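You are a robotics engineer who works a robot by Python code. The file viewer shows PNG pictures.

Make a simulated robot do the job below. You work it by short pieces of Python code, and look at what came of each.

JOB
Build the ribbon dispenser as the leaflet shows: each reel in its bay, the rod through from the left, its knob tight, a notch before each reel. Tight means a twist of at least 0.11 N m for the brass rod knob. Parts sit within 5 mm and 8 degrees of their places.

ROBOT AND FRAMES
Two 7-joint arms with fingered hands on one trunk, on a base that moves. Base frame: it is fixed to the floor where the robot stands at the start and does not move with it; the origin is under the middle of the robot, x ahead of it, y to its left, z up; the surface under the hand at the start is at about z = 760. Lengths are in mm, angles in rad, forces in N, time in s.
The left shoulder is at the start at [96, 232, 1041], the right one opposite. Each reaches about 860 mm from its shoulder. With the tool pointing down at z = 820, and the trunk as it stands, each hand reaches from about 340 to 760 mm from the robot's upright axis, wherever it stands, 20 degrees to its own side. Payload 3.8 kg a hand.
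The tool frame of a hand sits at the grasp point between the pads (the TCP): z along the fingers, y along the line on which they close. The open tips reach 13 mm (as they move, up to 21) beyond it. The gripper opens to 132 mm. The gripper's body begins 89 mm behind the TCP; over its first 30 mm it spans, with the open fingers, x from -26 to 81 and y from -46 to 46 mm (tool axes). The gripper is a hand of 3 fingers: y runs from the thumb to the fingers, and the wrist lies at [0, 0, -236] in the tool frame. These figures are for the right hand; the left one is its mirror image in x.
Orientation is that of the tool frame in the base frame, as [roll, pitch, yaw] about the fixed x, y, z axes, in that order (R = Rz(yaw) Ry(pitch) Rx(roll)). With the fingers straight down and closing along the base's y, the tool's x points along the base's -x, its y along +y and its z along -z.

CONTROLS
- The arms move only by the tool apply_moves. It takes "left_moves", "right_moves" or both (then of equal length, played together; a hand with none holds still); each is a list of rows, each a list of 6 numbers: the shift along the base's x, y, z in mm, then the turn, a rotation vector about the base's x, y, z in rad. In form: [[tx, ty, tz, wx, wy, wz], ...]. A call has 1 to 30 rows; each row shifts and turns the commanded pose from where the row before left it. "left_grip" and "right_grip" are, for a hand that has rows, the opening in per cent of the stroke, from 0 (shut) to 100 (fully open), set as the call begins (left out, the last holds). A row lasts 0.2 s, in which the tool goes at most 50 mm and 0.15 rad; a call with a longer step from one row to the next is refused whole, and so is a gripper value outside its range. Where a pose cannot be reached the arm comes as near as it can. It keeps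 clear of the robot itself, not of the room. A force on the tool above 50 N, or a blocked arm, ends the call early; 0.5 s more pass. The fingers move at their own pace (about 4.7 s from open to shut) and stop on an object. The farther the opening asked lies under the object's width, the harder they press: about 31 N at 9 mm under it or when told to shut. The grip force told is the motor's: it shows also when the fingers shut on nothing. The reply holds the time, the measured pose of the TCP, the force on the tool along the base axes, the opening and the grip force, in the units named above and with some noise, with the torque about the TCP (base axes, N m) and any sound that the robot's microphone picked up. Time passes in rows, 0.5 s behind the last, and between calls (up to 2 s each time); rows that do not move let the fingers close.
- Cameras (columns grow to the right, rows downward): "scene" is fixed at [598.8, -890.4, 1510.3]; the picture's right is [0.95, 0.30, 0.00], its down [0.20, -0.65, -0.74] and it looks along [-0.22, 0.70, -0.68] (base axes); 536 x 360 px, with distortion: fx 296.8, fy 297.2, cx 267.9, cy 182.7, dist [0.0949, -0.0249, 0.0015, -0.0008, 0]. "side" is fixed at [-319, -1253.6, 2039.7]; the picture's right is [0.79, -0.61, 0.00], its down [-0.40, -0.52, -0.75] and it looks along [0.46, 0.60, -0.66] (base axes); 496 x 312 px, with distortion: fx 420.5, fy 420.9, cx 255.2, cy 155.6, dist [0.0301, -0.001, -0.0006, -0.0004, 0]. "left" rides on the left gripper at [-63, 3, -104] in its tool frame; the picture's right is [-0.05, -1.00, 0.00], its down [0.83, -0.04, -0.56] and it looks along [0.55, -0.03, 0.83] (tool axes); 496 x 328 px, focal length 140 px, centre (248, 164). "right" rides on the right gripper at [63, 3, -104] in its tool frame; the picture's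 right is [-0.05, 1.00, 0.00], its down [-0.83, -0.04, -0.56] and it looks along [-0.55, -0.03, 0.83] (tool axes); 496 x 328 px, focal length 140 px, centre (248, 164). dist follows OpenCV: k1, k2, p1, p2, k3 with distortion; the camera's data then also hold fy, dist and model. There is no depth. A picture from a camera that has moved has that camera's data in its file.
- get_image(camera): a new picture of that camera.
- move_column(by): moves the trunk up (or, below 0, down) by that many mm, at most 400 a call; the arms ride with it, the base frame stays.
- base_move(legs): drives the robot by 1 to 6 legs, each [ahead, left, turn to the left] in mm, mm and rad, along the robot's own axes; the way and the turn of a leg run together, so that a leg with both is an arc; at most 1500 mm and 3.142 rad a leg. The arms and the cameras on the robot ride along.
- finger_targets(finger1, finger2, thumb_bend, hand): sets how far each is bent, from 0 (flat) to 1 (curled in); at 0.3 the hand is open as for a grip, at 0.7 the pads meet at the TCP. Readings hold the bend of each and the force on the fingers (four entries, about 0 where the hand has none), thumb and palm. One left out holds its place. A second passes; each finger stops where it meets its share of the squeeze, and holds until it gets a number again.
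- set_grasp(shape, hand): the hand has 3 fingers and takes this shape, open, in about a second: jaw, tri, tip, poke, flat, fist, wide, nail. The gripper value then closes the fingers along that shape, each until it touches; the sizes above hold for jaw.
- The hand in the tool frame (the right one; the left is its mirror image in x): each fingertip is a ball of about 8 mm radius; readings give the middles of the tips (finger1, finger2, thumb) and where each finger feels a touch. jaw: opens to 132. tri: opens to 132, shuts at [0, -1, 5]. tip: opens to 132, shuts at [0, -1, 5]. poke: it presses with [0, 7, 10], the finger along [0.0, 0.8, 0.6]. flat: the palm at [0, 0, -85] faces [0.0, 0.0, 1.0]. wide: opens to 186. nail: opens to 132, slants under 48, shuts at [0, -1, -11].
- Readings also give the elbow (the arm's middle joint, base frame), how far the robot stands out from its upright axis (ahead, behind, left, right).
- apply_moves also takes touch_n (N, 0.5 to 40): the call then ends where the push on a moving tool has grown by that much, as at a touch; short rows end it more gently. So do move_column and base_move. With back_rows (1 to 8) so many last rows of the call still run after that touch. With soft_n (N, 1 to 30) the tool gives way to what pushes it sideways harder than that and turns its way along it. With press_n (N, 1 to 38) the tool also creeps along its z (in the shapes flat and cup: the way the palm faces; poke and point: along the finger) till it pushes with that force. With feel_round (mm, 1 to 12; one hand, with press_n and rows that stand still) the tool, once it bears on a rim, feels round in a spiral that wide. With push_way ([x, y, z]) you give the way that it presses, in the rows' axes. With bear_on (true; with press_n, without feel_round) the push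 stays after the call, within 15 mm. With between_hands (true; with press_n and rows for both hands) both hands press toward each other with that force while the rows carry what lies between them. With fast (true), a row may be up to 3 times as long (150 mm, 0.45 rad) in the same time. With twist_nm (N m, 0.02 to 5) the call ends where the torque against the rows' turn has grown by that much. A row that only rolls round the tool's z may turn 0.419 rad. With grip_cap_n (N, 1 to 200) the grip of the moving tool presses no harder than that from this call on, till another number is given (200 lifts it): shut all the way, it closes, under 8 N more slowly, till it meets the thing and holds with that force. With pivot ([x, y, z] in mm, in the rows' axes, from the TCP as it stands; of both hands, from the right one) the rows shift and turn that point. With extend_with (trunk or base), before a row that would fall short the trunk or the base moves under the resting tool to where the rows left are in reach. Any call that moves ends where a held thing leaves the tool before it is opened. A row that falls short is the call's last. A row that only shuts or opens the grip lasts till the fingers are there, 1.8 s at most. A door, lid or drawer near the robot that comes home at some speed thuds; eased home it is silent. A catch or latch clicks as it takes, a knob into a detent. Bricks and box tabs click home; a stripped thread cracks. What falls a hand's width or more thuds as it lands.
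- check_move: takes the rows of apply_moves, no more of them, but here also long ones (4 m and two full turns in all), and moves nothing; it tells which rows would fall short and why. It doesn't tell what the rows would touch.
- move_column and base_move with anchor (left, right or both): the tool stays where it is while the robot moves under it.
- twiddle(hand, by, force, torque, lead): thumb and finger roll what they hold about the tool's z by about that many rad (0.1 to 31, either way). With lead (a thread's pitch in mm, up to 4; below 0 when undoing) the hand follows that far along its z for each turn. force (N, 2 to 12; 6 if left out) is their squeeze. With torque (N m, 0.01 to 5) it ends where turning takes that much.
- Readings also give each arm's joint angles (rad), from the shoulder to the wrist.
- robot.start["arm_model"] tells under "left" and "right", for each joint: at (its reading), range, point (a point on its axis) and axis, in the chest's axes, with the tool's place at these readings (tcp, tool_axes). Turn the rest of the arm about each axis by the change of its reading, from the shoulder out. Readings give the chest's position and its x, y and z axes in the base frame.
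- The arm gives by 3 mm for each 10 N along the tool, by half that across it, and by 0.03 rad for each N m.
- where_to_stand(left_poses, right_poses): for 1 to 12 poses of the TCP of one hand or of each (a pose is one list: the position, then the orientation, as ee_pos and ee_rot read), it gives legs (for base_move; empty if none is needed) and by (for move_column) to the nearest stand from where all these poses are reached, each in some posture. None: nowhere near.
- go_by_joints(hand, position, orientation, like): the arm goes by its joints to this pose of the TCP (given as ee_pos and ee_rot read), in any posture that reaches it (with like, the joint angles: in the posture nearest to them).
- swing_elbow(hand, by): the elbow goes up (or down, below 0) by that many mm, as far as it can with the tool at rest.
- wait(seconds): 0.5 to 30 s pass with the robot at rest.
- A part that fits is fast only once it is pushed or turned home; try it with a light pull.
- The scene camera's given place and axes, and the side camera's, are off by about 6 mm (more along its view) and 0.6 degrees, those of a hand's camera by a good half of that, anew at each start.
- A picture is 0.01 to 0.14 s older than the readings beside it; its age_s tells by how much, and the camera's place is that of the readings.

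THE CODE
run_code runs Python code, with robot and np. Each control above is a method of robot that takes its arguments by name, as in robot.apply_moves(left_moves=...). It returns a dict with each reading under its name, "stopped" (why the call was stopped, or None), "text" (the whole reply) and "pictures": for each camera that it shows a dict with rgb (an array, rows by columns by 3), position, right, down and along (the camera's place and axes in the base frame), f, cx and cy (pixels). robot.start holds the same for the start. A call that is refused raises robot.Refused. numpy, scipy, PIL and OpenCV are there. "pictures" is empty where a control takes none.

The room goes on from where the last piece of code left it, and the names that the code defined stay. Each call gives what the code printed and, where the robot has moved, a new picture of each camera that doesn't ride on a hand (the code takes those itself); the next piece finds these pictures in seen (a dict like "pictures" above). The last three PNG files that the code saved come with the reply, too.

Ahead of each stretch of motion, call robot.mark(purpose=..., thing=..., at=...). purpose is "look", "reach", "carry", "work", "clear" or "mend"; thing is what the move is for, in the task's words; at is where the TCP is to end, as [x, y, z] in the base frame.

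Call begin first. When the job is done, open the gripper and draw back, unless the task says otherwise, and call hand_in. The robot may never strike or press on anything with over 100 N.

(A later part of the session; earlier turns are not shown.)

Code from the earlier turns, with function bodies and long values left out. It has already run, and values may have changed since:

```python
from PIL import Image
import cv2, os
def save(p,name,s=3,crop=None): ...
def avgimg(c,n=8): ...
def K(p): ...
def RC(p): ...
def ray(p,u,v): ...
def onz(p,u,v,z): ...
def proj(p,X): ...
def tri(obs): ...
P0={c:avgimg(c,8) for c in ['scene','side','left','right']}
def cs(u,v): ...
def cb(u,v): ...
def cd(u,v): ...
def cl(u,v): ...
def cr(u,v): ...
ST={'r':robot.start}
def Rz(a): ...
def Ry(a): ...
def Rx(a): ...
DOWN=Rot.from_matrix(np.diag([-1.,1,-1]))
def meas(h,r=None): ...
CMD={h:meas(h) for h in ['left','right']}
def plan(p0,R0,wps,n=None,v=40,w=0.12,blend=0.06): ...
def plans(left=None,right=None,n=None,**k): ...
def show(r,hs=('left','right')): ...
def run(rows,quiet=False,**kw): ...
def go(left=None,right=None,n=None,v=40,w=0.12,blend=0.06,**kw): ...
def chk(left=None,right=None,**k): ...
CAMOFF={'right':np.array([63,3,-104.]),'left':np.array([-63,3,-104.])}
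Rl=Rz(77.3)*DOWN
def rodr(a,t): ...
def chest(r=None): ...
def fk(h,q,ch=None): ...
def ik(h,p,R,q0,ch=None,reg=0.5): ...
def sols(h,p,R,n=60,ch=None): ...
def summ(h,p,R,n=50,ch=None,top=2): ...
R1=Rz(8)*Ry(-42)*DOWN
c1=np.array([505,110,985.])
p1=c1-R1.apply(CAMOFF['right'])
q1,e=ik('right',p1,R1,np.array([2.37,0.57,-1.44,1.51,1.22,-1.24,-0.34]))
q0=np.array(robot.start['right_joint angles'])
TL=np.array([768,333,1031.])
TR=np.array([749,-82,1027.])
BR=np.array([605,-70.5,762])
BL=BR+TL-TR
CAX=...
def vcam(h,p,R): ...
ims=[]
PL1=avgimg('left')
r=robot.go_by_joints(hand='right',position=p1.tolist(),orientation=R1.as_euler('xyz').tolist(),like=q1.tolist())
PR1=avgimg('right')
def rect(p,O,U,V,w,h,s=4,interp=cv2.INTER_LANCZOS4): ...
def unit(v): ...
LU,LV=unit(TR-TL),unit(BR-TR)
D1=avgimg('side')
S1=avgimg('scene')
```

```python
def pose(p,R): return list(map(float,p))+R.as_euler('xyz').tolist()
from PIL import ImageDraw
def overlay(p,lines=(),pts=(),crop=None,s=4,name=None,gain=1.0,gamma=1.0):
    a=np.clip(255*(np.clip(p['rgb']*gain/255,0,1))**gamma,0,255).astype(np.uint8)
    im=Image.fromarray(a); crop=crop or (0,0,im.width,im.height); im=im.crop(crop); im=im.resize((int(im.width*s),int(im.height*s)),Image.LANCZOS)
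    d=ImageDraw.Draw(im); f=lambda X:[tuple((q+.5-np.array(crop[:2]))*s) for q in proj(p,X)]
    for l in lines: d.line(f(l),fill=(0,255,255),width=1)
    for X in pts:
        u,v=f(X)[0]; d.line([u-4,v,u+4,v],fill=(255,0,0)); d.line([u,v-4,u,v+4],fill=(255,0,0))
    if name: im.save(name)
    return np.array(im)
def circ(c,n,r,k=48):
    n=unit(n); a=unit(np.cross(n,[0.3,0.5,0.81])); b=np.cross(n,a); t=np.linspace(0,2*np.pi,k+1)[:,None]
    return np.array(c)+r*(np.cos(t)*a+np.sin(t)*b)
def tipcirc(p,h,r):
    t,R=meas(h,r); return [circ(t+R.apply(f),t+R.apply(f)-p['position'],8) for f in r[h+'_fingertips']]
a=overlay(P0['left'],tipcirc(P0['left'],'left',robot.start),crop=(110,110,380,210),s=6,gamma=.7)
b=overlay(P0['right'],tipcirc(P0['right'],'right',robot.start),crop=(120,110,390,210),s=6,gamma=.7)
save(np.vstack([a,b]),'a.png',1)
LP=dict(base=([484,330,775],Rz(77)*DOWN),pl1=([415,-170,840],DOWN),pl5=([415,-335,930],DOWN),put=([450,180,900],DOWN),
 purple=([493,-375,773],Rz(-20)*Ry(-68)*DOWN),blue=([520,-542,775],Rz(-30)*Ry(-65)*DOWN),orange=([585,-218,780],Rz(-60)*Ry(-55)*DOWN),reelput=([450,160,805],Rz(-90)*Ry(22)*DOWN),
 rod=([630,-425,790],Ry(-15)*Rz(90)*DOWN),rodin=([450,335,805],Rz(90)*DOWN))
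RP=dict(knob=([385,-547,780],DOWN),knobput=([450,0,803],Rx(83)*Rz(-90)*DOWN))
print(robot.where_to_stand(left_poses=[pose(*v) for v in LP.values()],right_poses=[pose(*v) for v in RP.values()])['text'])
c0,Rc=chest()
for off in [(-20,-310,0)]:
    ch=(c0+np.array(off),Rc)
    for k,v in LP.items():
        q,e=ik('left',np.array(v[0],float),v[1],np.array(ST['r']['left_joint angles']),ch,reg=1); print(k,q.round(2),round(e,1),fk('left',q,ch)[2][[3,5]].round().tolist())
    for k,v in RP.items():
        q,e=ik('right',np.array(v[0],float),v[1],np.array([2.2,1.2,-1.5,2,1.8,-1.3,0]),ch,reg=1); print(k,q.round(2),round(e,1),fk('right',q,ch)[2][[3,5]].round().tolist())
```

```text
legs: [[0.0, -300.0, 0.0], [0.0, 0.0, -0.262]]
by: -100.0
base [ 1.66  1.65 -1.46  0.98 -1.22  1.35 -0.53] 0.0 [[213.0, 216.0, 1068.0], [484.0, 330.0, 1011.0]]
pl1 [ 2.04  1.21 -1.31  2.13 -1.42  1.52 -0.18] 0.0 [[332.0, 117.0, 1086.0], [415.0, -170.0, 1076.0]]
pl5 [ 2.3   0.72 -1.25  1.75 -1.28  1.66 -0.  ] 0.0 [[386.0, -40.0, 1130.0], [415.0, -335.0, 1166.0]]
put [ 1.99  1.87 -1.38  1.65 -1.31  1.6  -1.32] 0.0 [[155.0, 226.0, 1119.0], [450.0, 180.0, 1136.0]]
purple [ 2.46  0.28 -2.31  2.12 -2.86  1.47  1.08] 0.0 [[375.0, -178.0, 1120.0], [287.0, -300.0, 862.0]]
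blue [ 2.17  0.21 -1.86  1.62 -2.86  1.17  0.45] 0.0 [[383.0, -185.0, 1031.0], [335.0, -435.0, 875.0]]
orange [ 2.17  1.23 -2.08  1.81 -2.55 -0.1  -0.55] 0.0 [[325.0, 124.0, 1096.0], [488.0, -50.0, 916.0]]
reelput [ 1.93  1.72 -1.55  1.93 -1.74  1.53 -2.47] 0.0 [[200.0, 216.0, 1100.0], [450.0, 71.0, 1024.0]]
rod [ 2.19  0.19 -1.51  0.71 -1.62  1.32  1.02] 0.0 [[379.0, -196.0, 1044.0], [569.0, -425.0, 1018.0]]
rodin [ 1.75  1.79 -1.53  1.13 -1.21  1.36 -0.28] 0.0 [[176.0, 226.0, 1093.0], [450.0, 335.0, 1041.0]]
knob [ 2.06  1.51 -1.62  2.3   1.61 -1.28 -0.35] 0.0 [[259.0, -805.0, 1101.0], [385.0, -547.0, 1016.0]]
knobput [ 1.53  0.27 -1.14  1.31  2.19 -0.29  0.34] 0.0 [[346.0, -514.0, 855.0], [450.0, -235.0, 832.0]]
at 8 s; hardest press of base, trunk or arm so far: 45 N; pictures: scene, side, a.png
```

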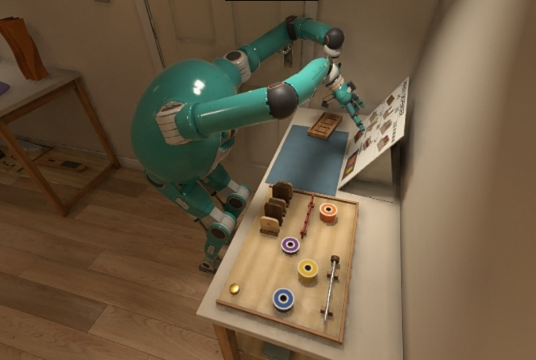

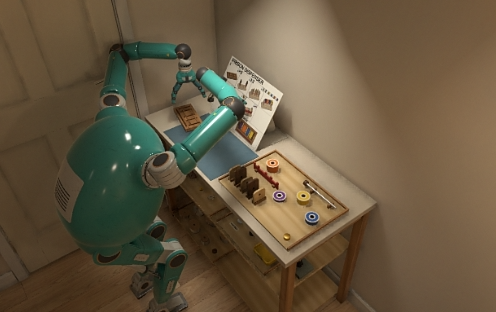

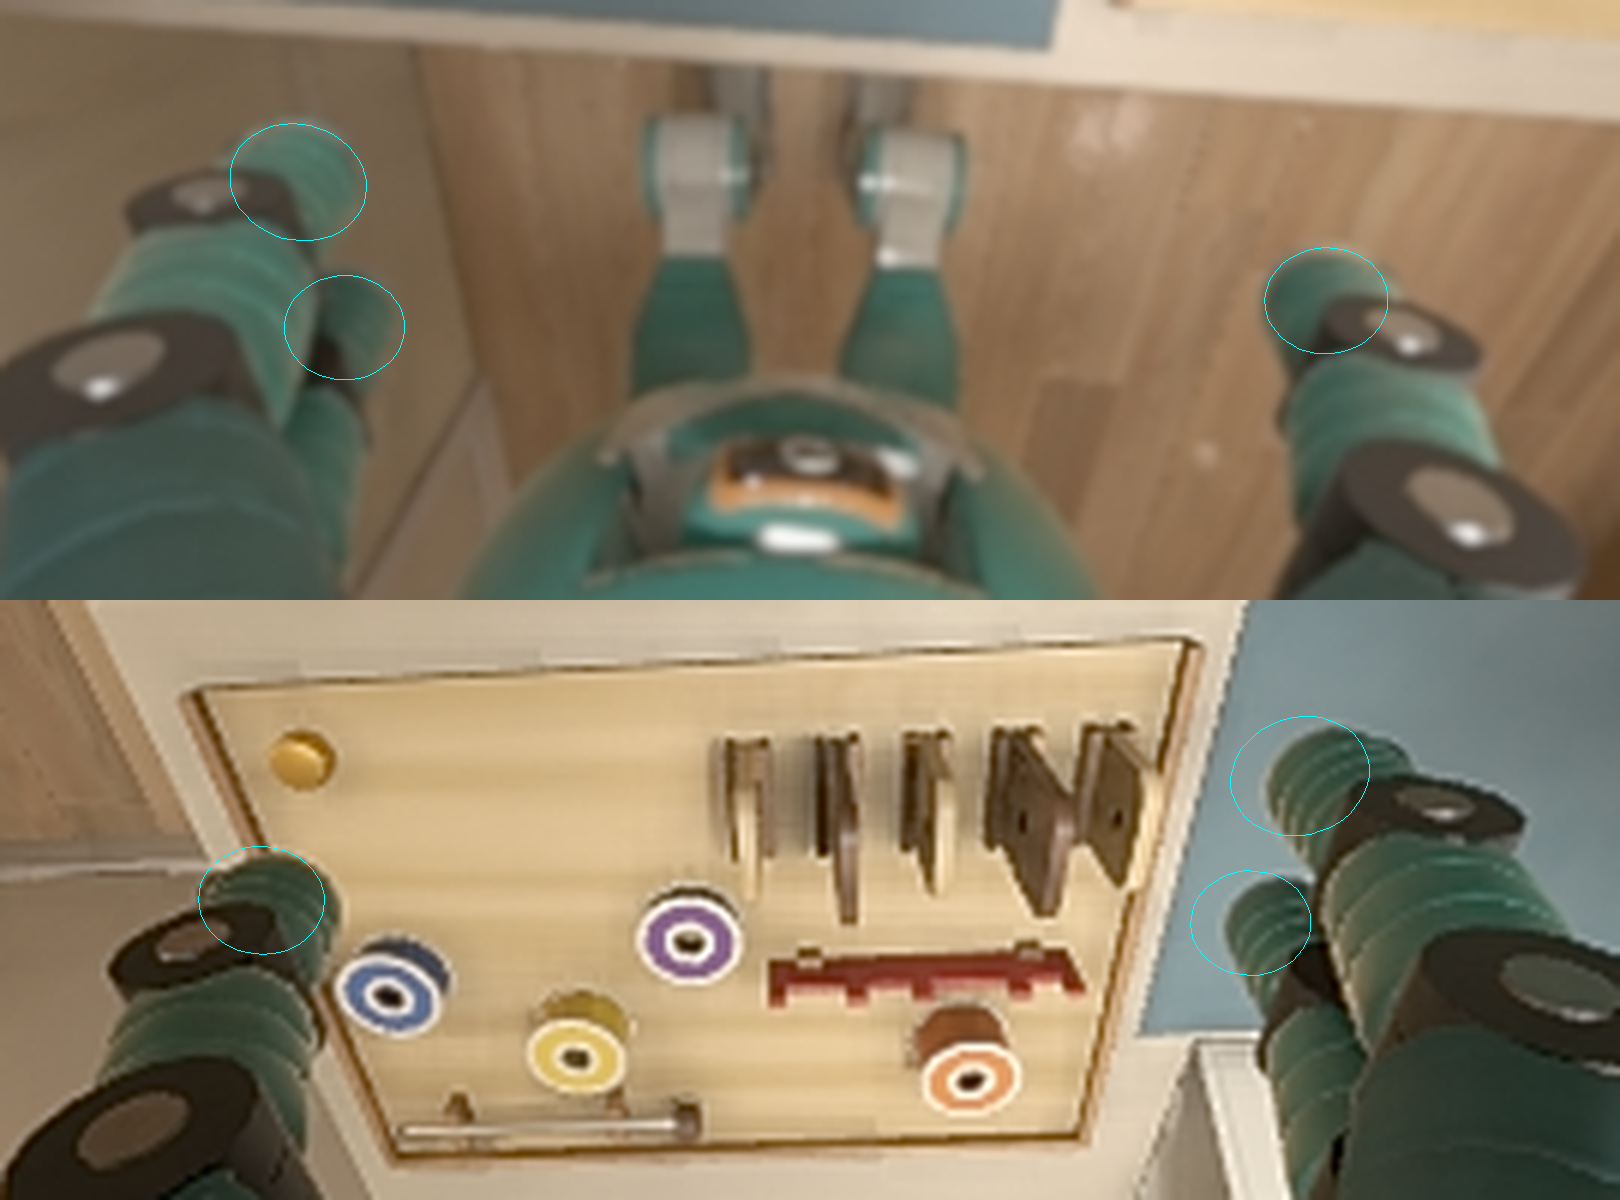

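```python
VIEWS={}
def state(n=6):
    # mean of fresh readings without motion, if the free calls give them
    return robot.get_image(camera='left')
print(state().keys())
VIEWS['L0']=dict(P0['left'],cam='left');VIEWS['R0']=dict(P0['right'],cam='right');VIEWS['S0']=dict(P0['scene'],cam='scene');VIEWS['D0']=dict(P0['side'],cam='side')
VIEWS['L1']=dict(PL1,cam='left');VIEWS['R1']=dict(PR1,cam='right')
print([robot.get_image(camera='left')['pictures']['left']['position'] for i in range(6)],PL1['position'])
robot.mark(purpose='reach',thing='dispenser base',at=[472,283,919])
r=robot.base_move(legs=[[-20,-310,0]],anchor='left'); ST['r']=r; show(r)
for h in CMD: CMD[h]=meas(h)
print(r['robot x, y, heading'],r['left_joint angles'],r['left_elbow'],r['chest position'])
def snap(name,cam,n=8):
    p=avgimg(cam,n); p['cam']=cam; p['r']={k:v for k,v in ST['r'].items() if k!='pictures'}; VIEWS[name]=p; return p
save(snap('L2','left'),'a.png',3); save(snap('R2','right'),'b.png',3)
```

```text
dict_keys(['stopped', 'text', 'taken', 'pictures'])
[array([ 494.3,  342.3, 1022.2]), array([ 494.3,  342.3, 1022.2]), array([ 494.3,  342.3, 1022.2]), array([ 494.3,  342.3, 1022.2]), array([ 494.3,  342.3, 1022.2]), array([ 494.3,  342.3, 1022.2])] [ 494.4  342.5 1022.5]
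t 14.8 stopped: None
  left [471.3, 276.5, 919.8] [3.141, -0.003, -1.958] F [0.8, -0.5, -0.3] T [0.01, -0.01, 0.0] w 131.9 g 0.1 ff [0.1, 0.0, 0.0, 0.0, 0.1, 0.0]
  right [601.2, -192.4, 949.4] [3.141, 0.732, -2.999] F [-0.3, 0.2, 0.2] T [0.02, 0.01, 0.03] w 132.0 g 0.1 ff [0.0, 0.1, 0.0, 0.0, 0.1, 0.0]
  > hardest press of base, trunk or arm so far: 45 N
  > stops so far: 1
[-20.0, -314.0, 0.004] [1.892, 1.773, -1.26, 1.18, -1.37, 1.712, -0.506] [185.8, 215.0, 1110.3] [30.9, -317.4, 1030.3]
at 15 s; hardest press of base, trunk or arm so far: 45 N; pictures: scene, side, a.png, b.png
```

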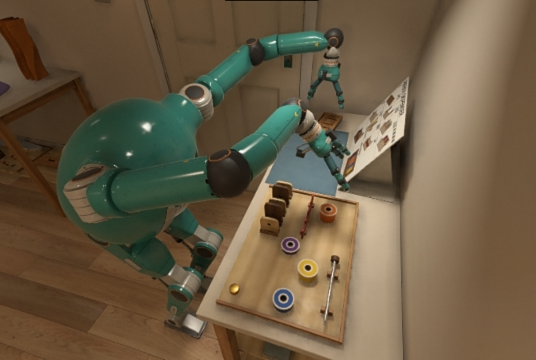

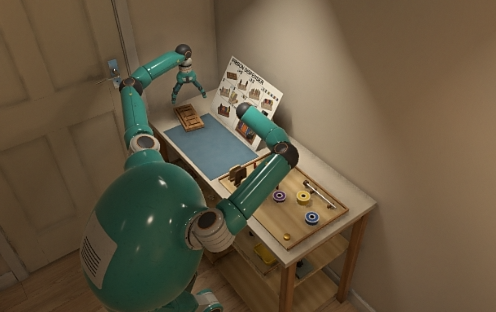

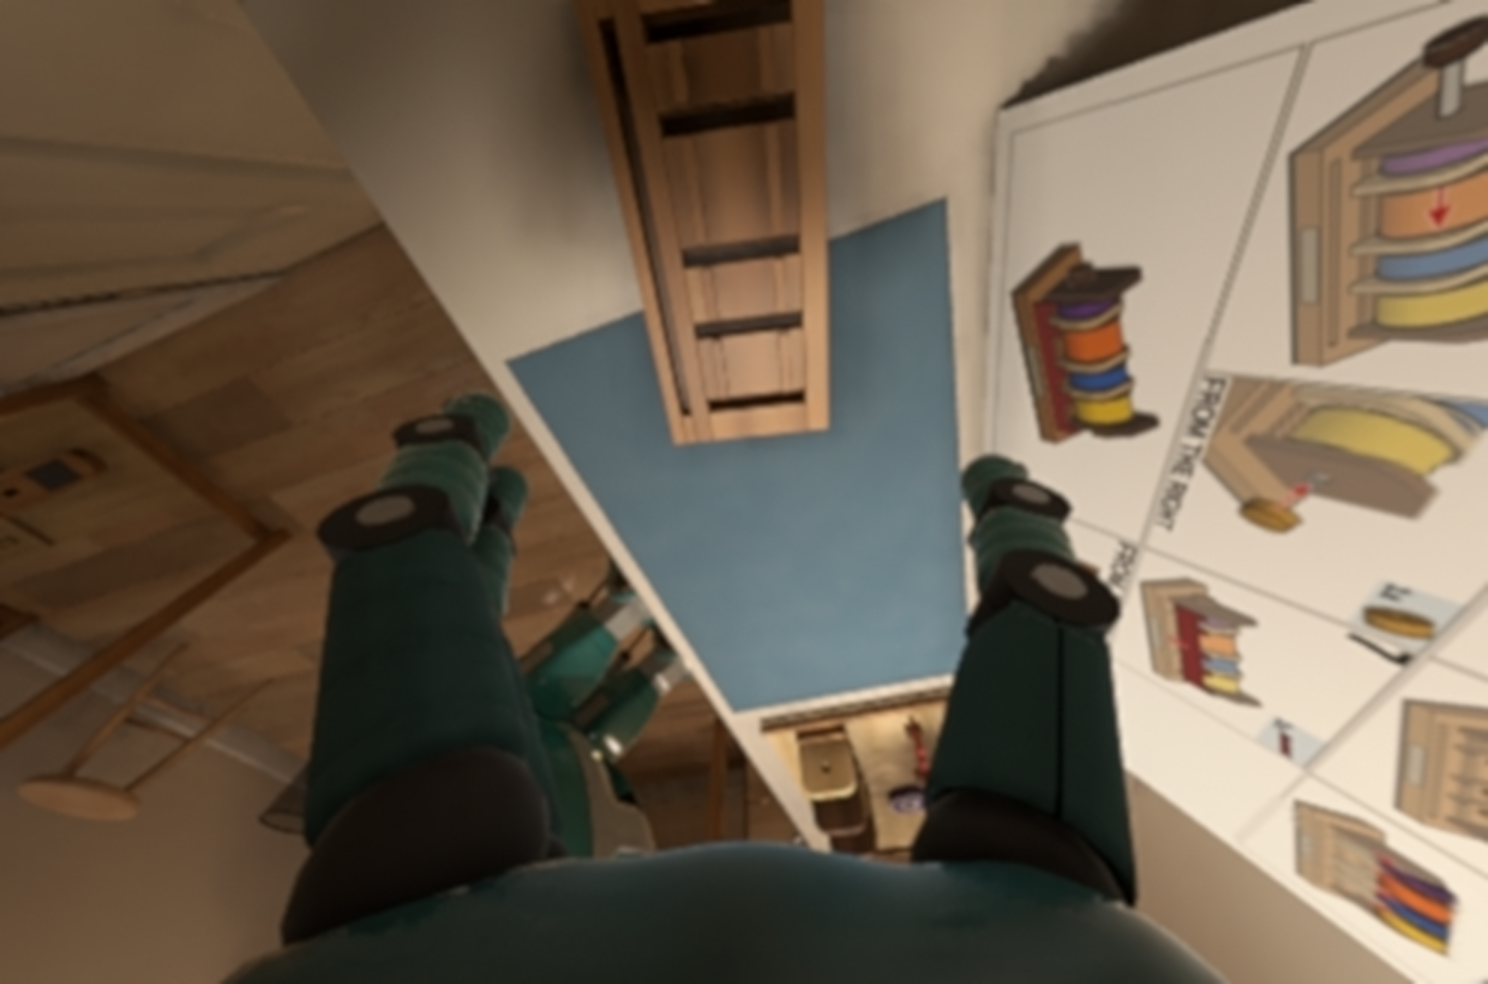

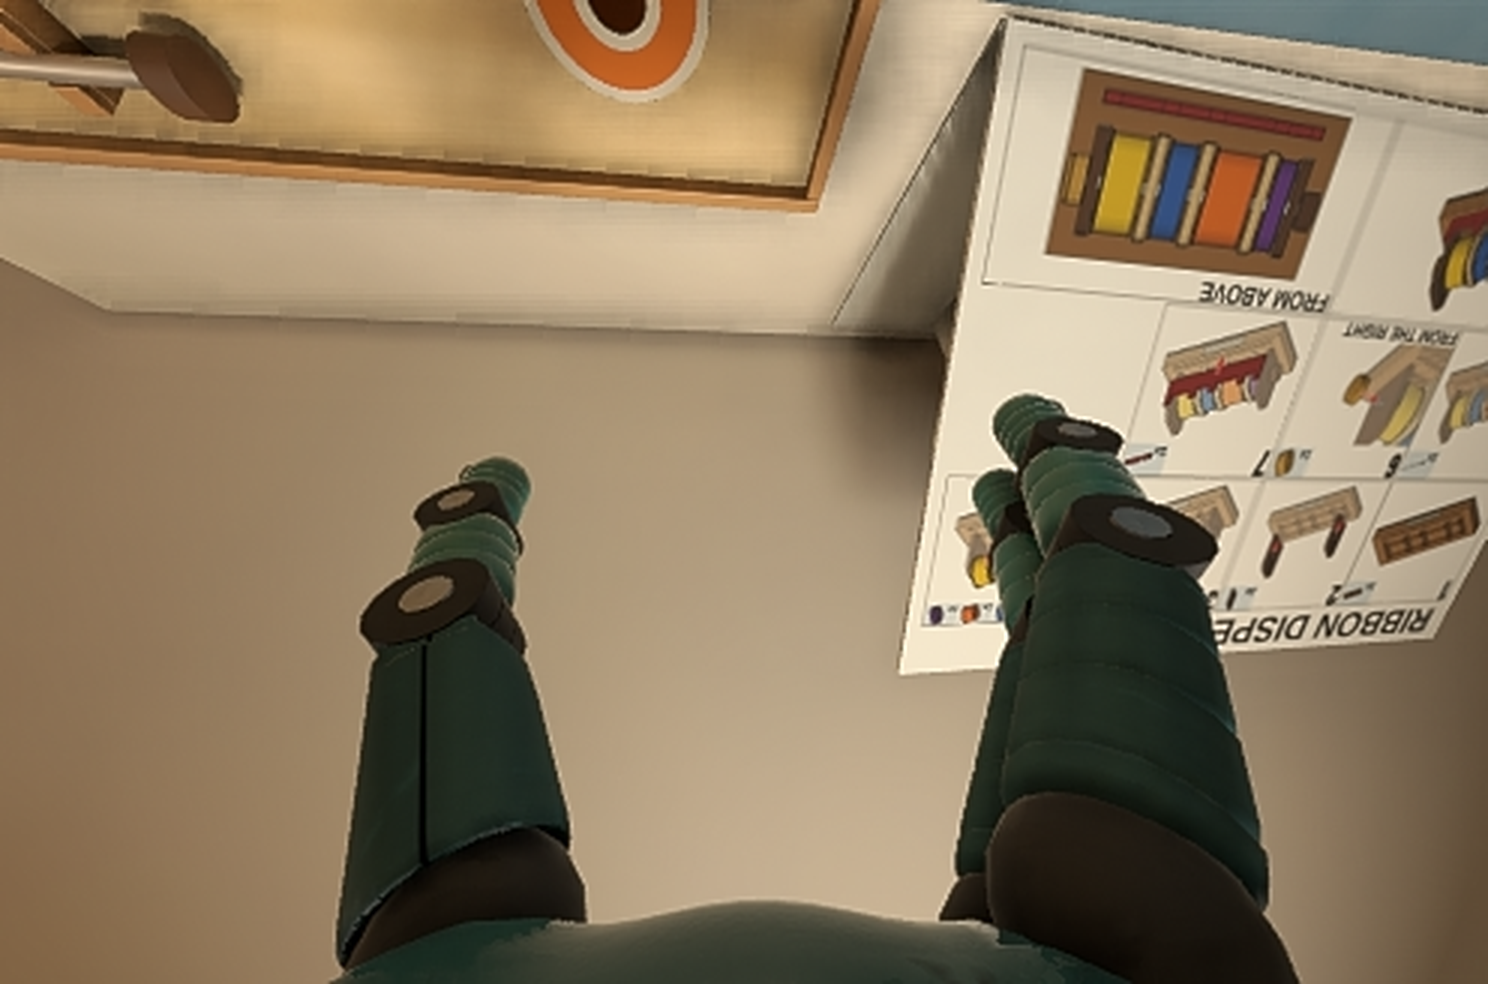

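```python
def top(p,x0,x1,y0,y1,z,s=5,step=10,gamma=1.0,grid=True):
    # picture: up = +x, left = +y
    a=rect(p,[x1,y1,z],[0,-1,0],[-1,0,0],y1-y0,x1-x0,s); a=255*(a/255)**gamma
    im=Image.fromarray(a.astype(np.uint8)); d=ImageDraw.Draw(im)
    if grid:
        xs=np.arange(np.ceil(x0/step)*step,x1,step); ys=np.arange(np.ceil(y0/step)*step,y1,step)
        for x in xs:
            d.text((2,(x1-x)*s-5),'%d'%x,fill=(255,255,0))
            for y in ys:
                u,v=(y1-y)*s,(x1-x)*s; d.line([u-2,v,u+2,v],fill=(0,255,255)); d.line([u,v-2,u,v+2],fill=(0,255,255))
        for y in ys: d.text(((y1-y)*s-10,2),'%d'%y,fill=(255,255,0))
    return np.array(im)
save(top(VIEWS['L1'],400,580,200,460,778,6),'a.png',1)
R2=VIEWS['R2']
src=np.float32([[1296,279],[1046,252],[1084,68],[1352,117]])/3-.5
H=cv2.getPerspectiveTransform(src,np.float32([[50,50],[1550,50],[1550,750],[50,750]]))
save(np.clip(cv2.warpPerspective(R2['rgb'].astype(np.float32),H,(1620,800),flags=cv2.INTER_LANCZOS4),0,255),'b.png',1)
save(np.hstack([top(VIEWS['S0'],400,580,200,470,778,3),top(VIEWS['L0'],400,580,200,470,778,3)]),'c.png',1)
chk(left=[([484,332,850],Rl)],right=[([490,-360,930],DOWN)])
```

```text
every row is in reach
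left fingertips at the last pose, as now bent (base frame): [[414.0, 361.0, 844.0], [409.0, 337.0, 844.0], [557.0, 316.0, 845.0]]
right fingertips at the last pose, as now bent (base frame): [[478.0, -285.0, 925.0], [502.0, -285.0, 925.0], [490.0, -434.0, 926.0]]
at 15 s; hardest press of base, trunk or arm so far: 45 N; pictures: scene, side, a.png, b.png, c.png
```

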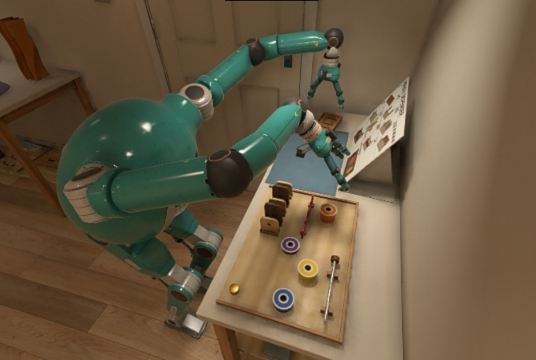

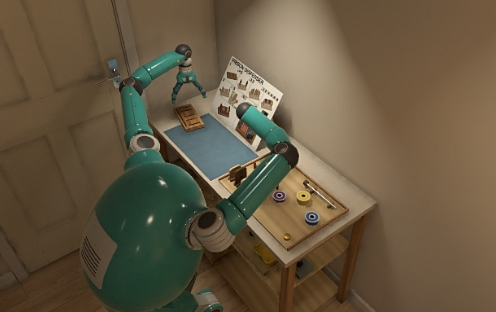

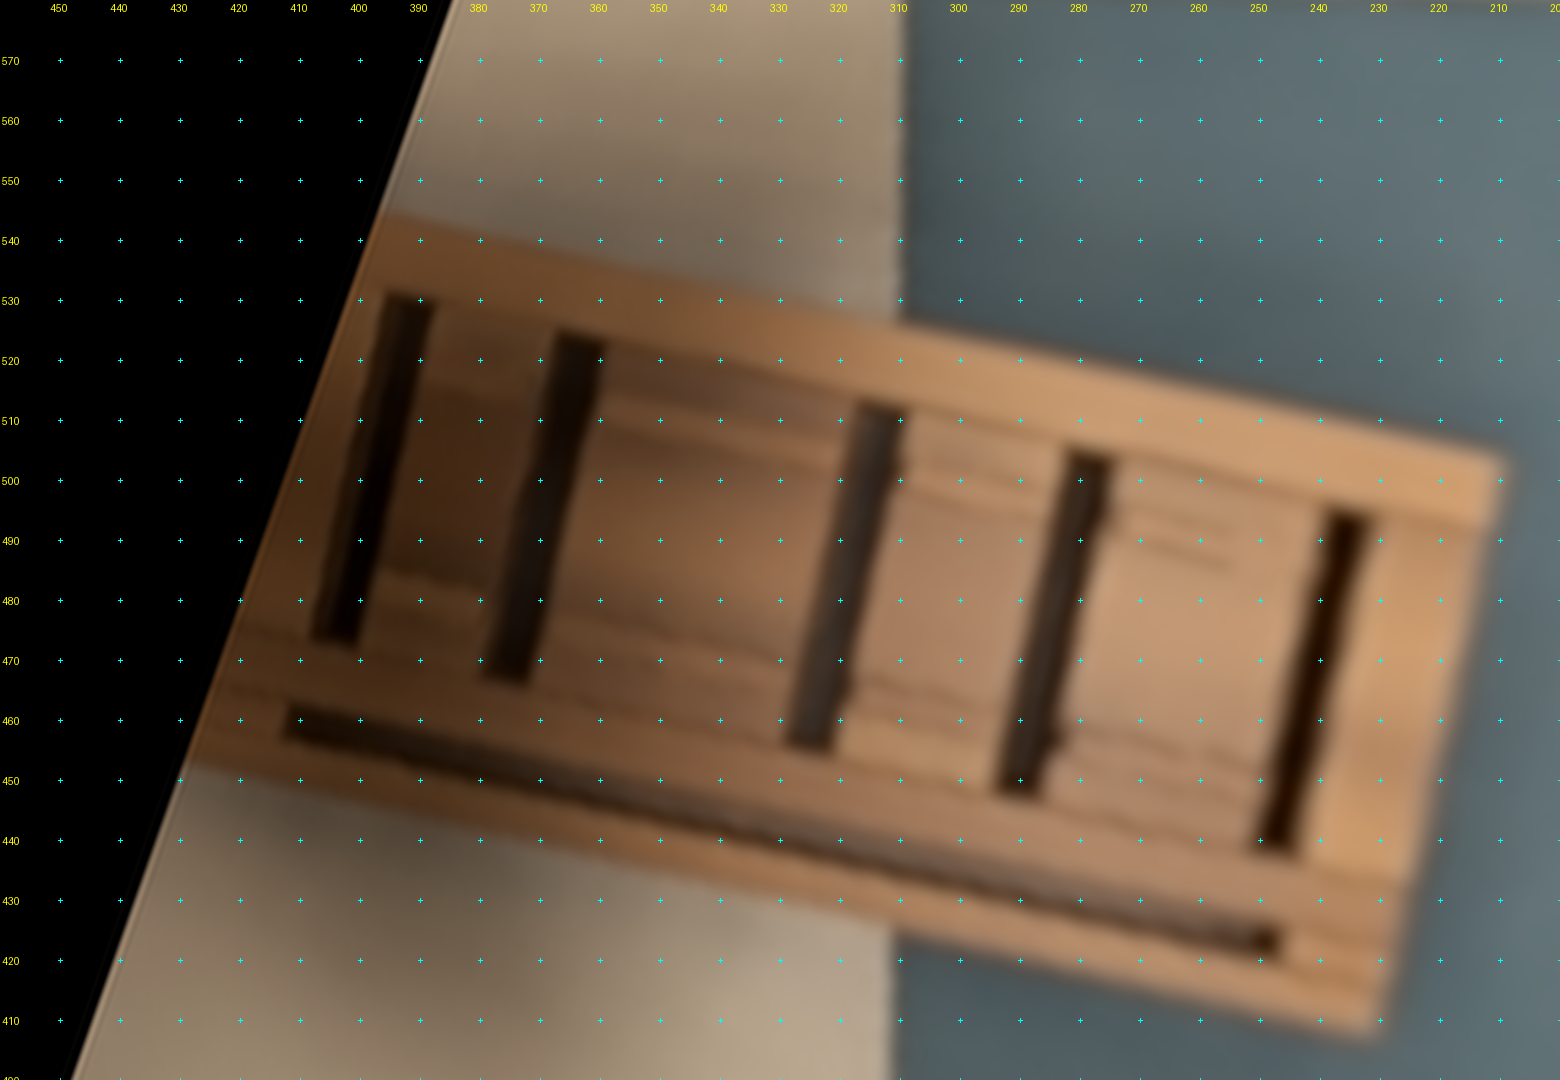

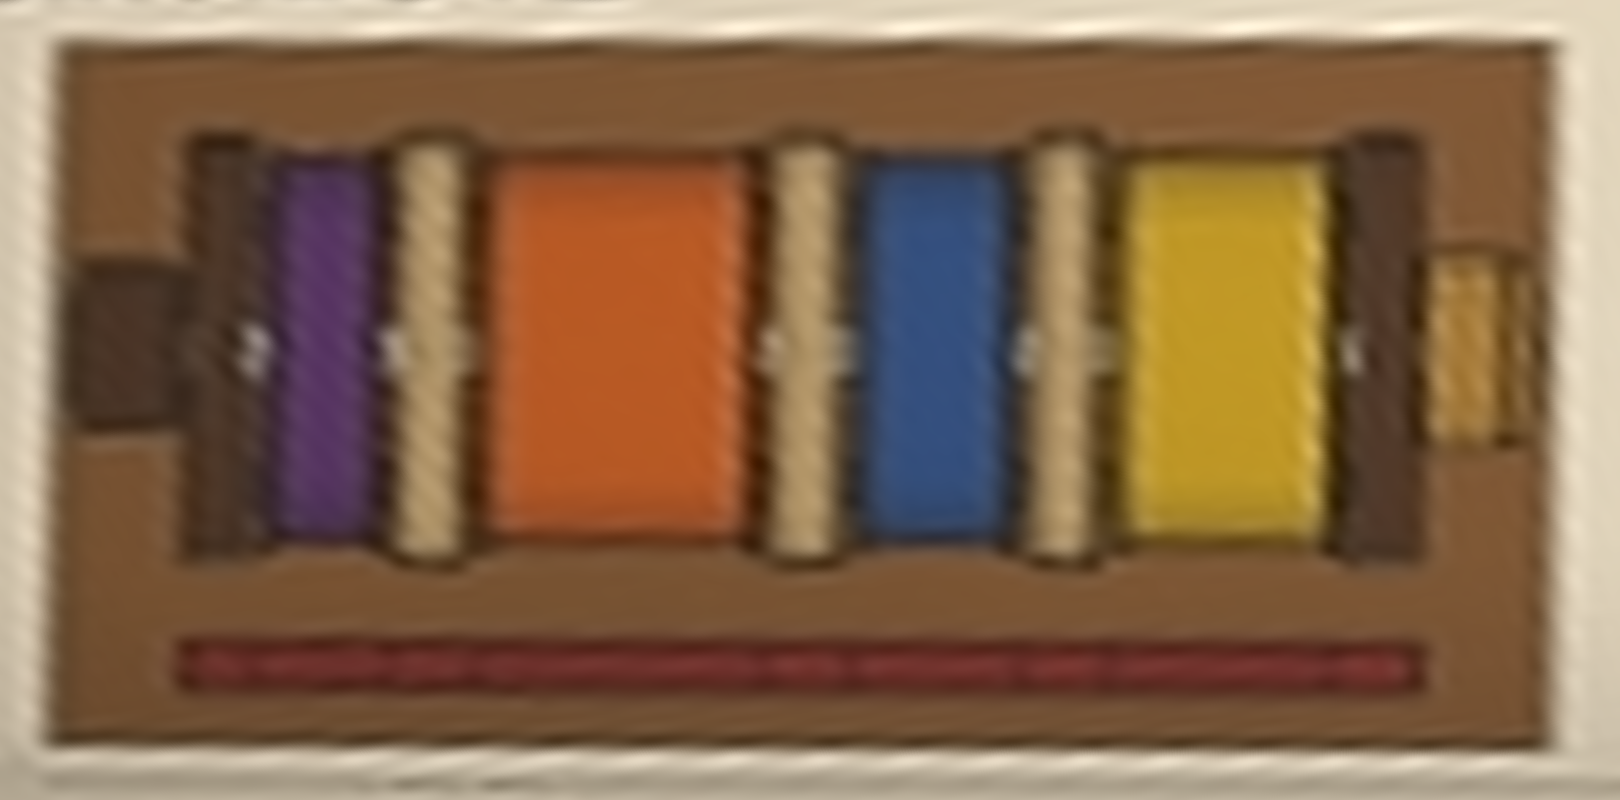

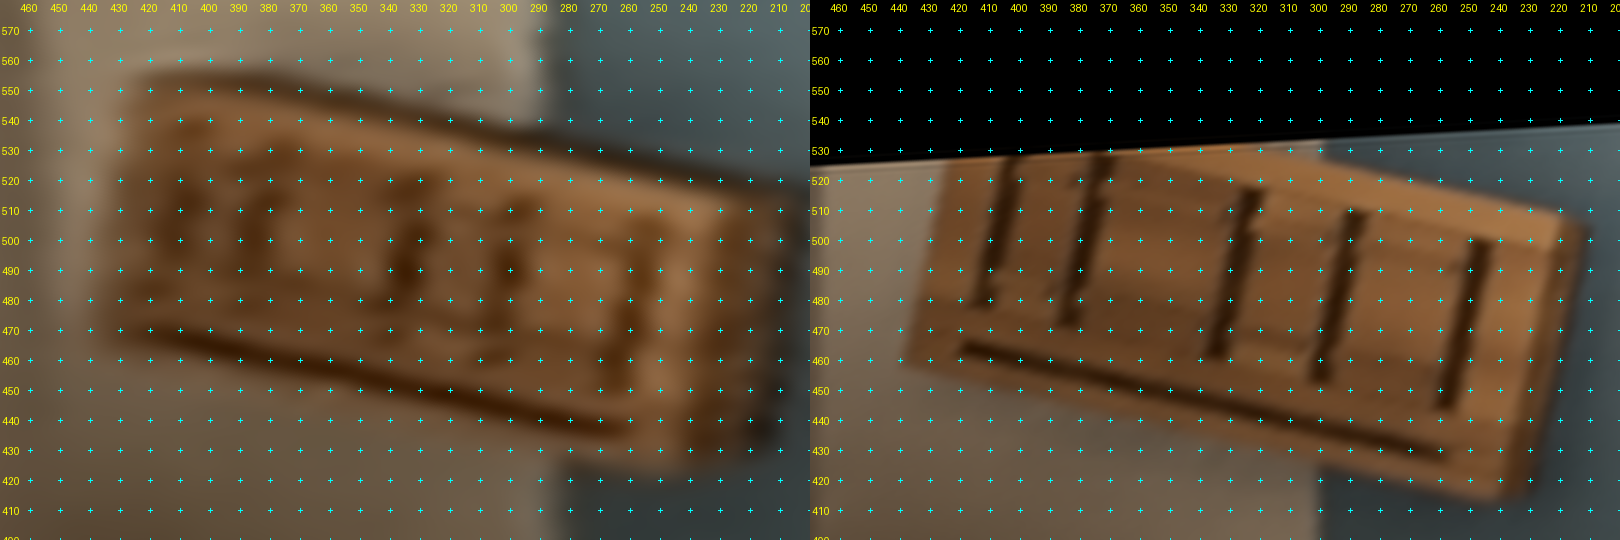

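```python
robot.mark(purpose='reach',thing='dispenser base',at=[479,322,850])
go(left=[([479,322,850],Rl)],right=[([480,-300,915],DOWN)])
print(ST['r']['left_elbow'],ST['r']['right_joint angles'])
save(snap('L3','left'),'a.png',3); save(snap('R3','right'),'b.png',3)
save(top(VIEWS['L3'],400,580,200,460,780,6),'c.png',1)
```

```text
t 16.9 stopped: None
  left [479.6, 323.4, 848.6] [3.139, -0.003, -1.793] F [0.6, 0.7, -0.1] T [0.02, 0.01, -0.01] w 131.9 g 0.1 ff [0.0, 0.0, 0.1, 0.1, 0.1, 0.0]
  right [478.7, -298.2, 916.4] [-3.141, 0.003, -3.139] F [0.4, -0.1, -0.4] T [0.0, 0.02, -0.03] w 132.0 g 0.0 ff [0.0, 0.0, 0.0, 0.1, 0.0, 0.0]
  > left joints allow a turn about the tool's z of: [2.443, -3.491]
  > right joints allow a turn about the tool's z of: [3.316, -2.793]
  > hardest press of base, trunk or arm so far: 45 N
  > stops so far: 1
[204.9, 209.5, 1086.6] [2.29, 0.7, -1.318, 1.545, 1.813, -1.648, -0.208]
at 17 s; hardest press of base, trunk or arm so far: 45 N; pictures: scene, side, a.png, b.png, c.png
```

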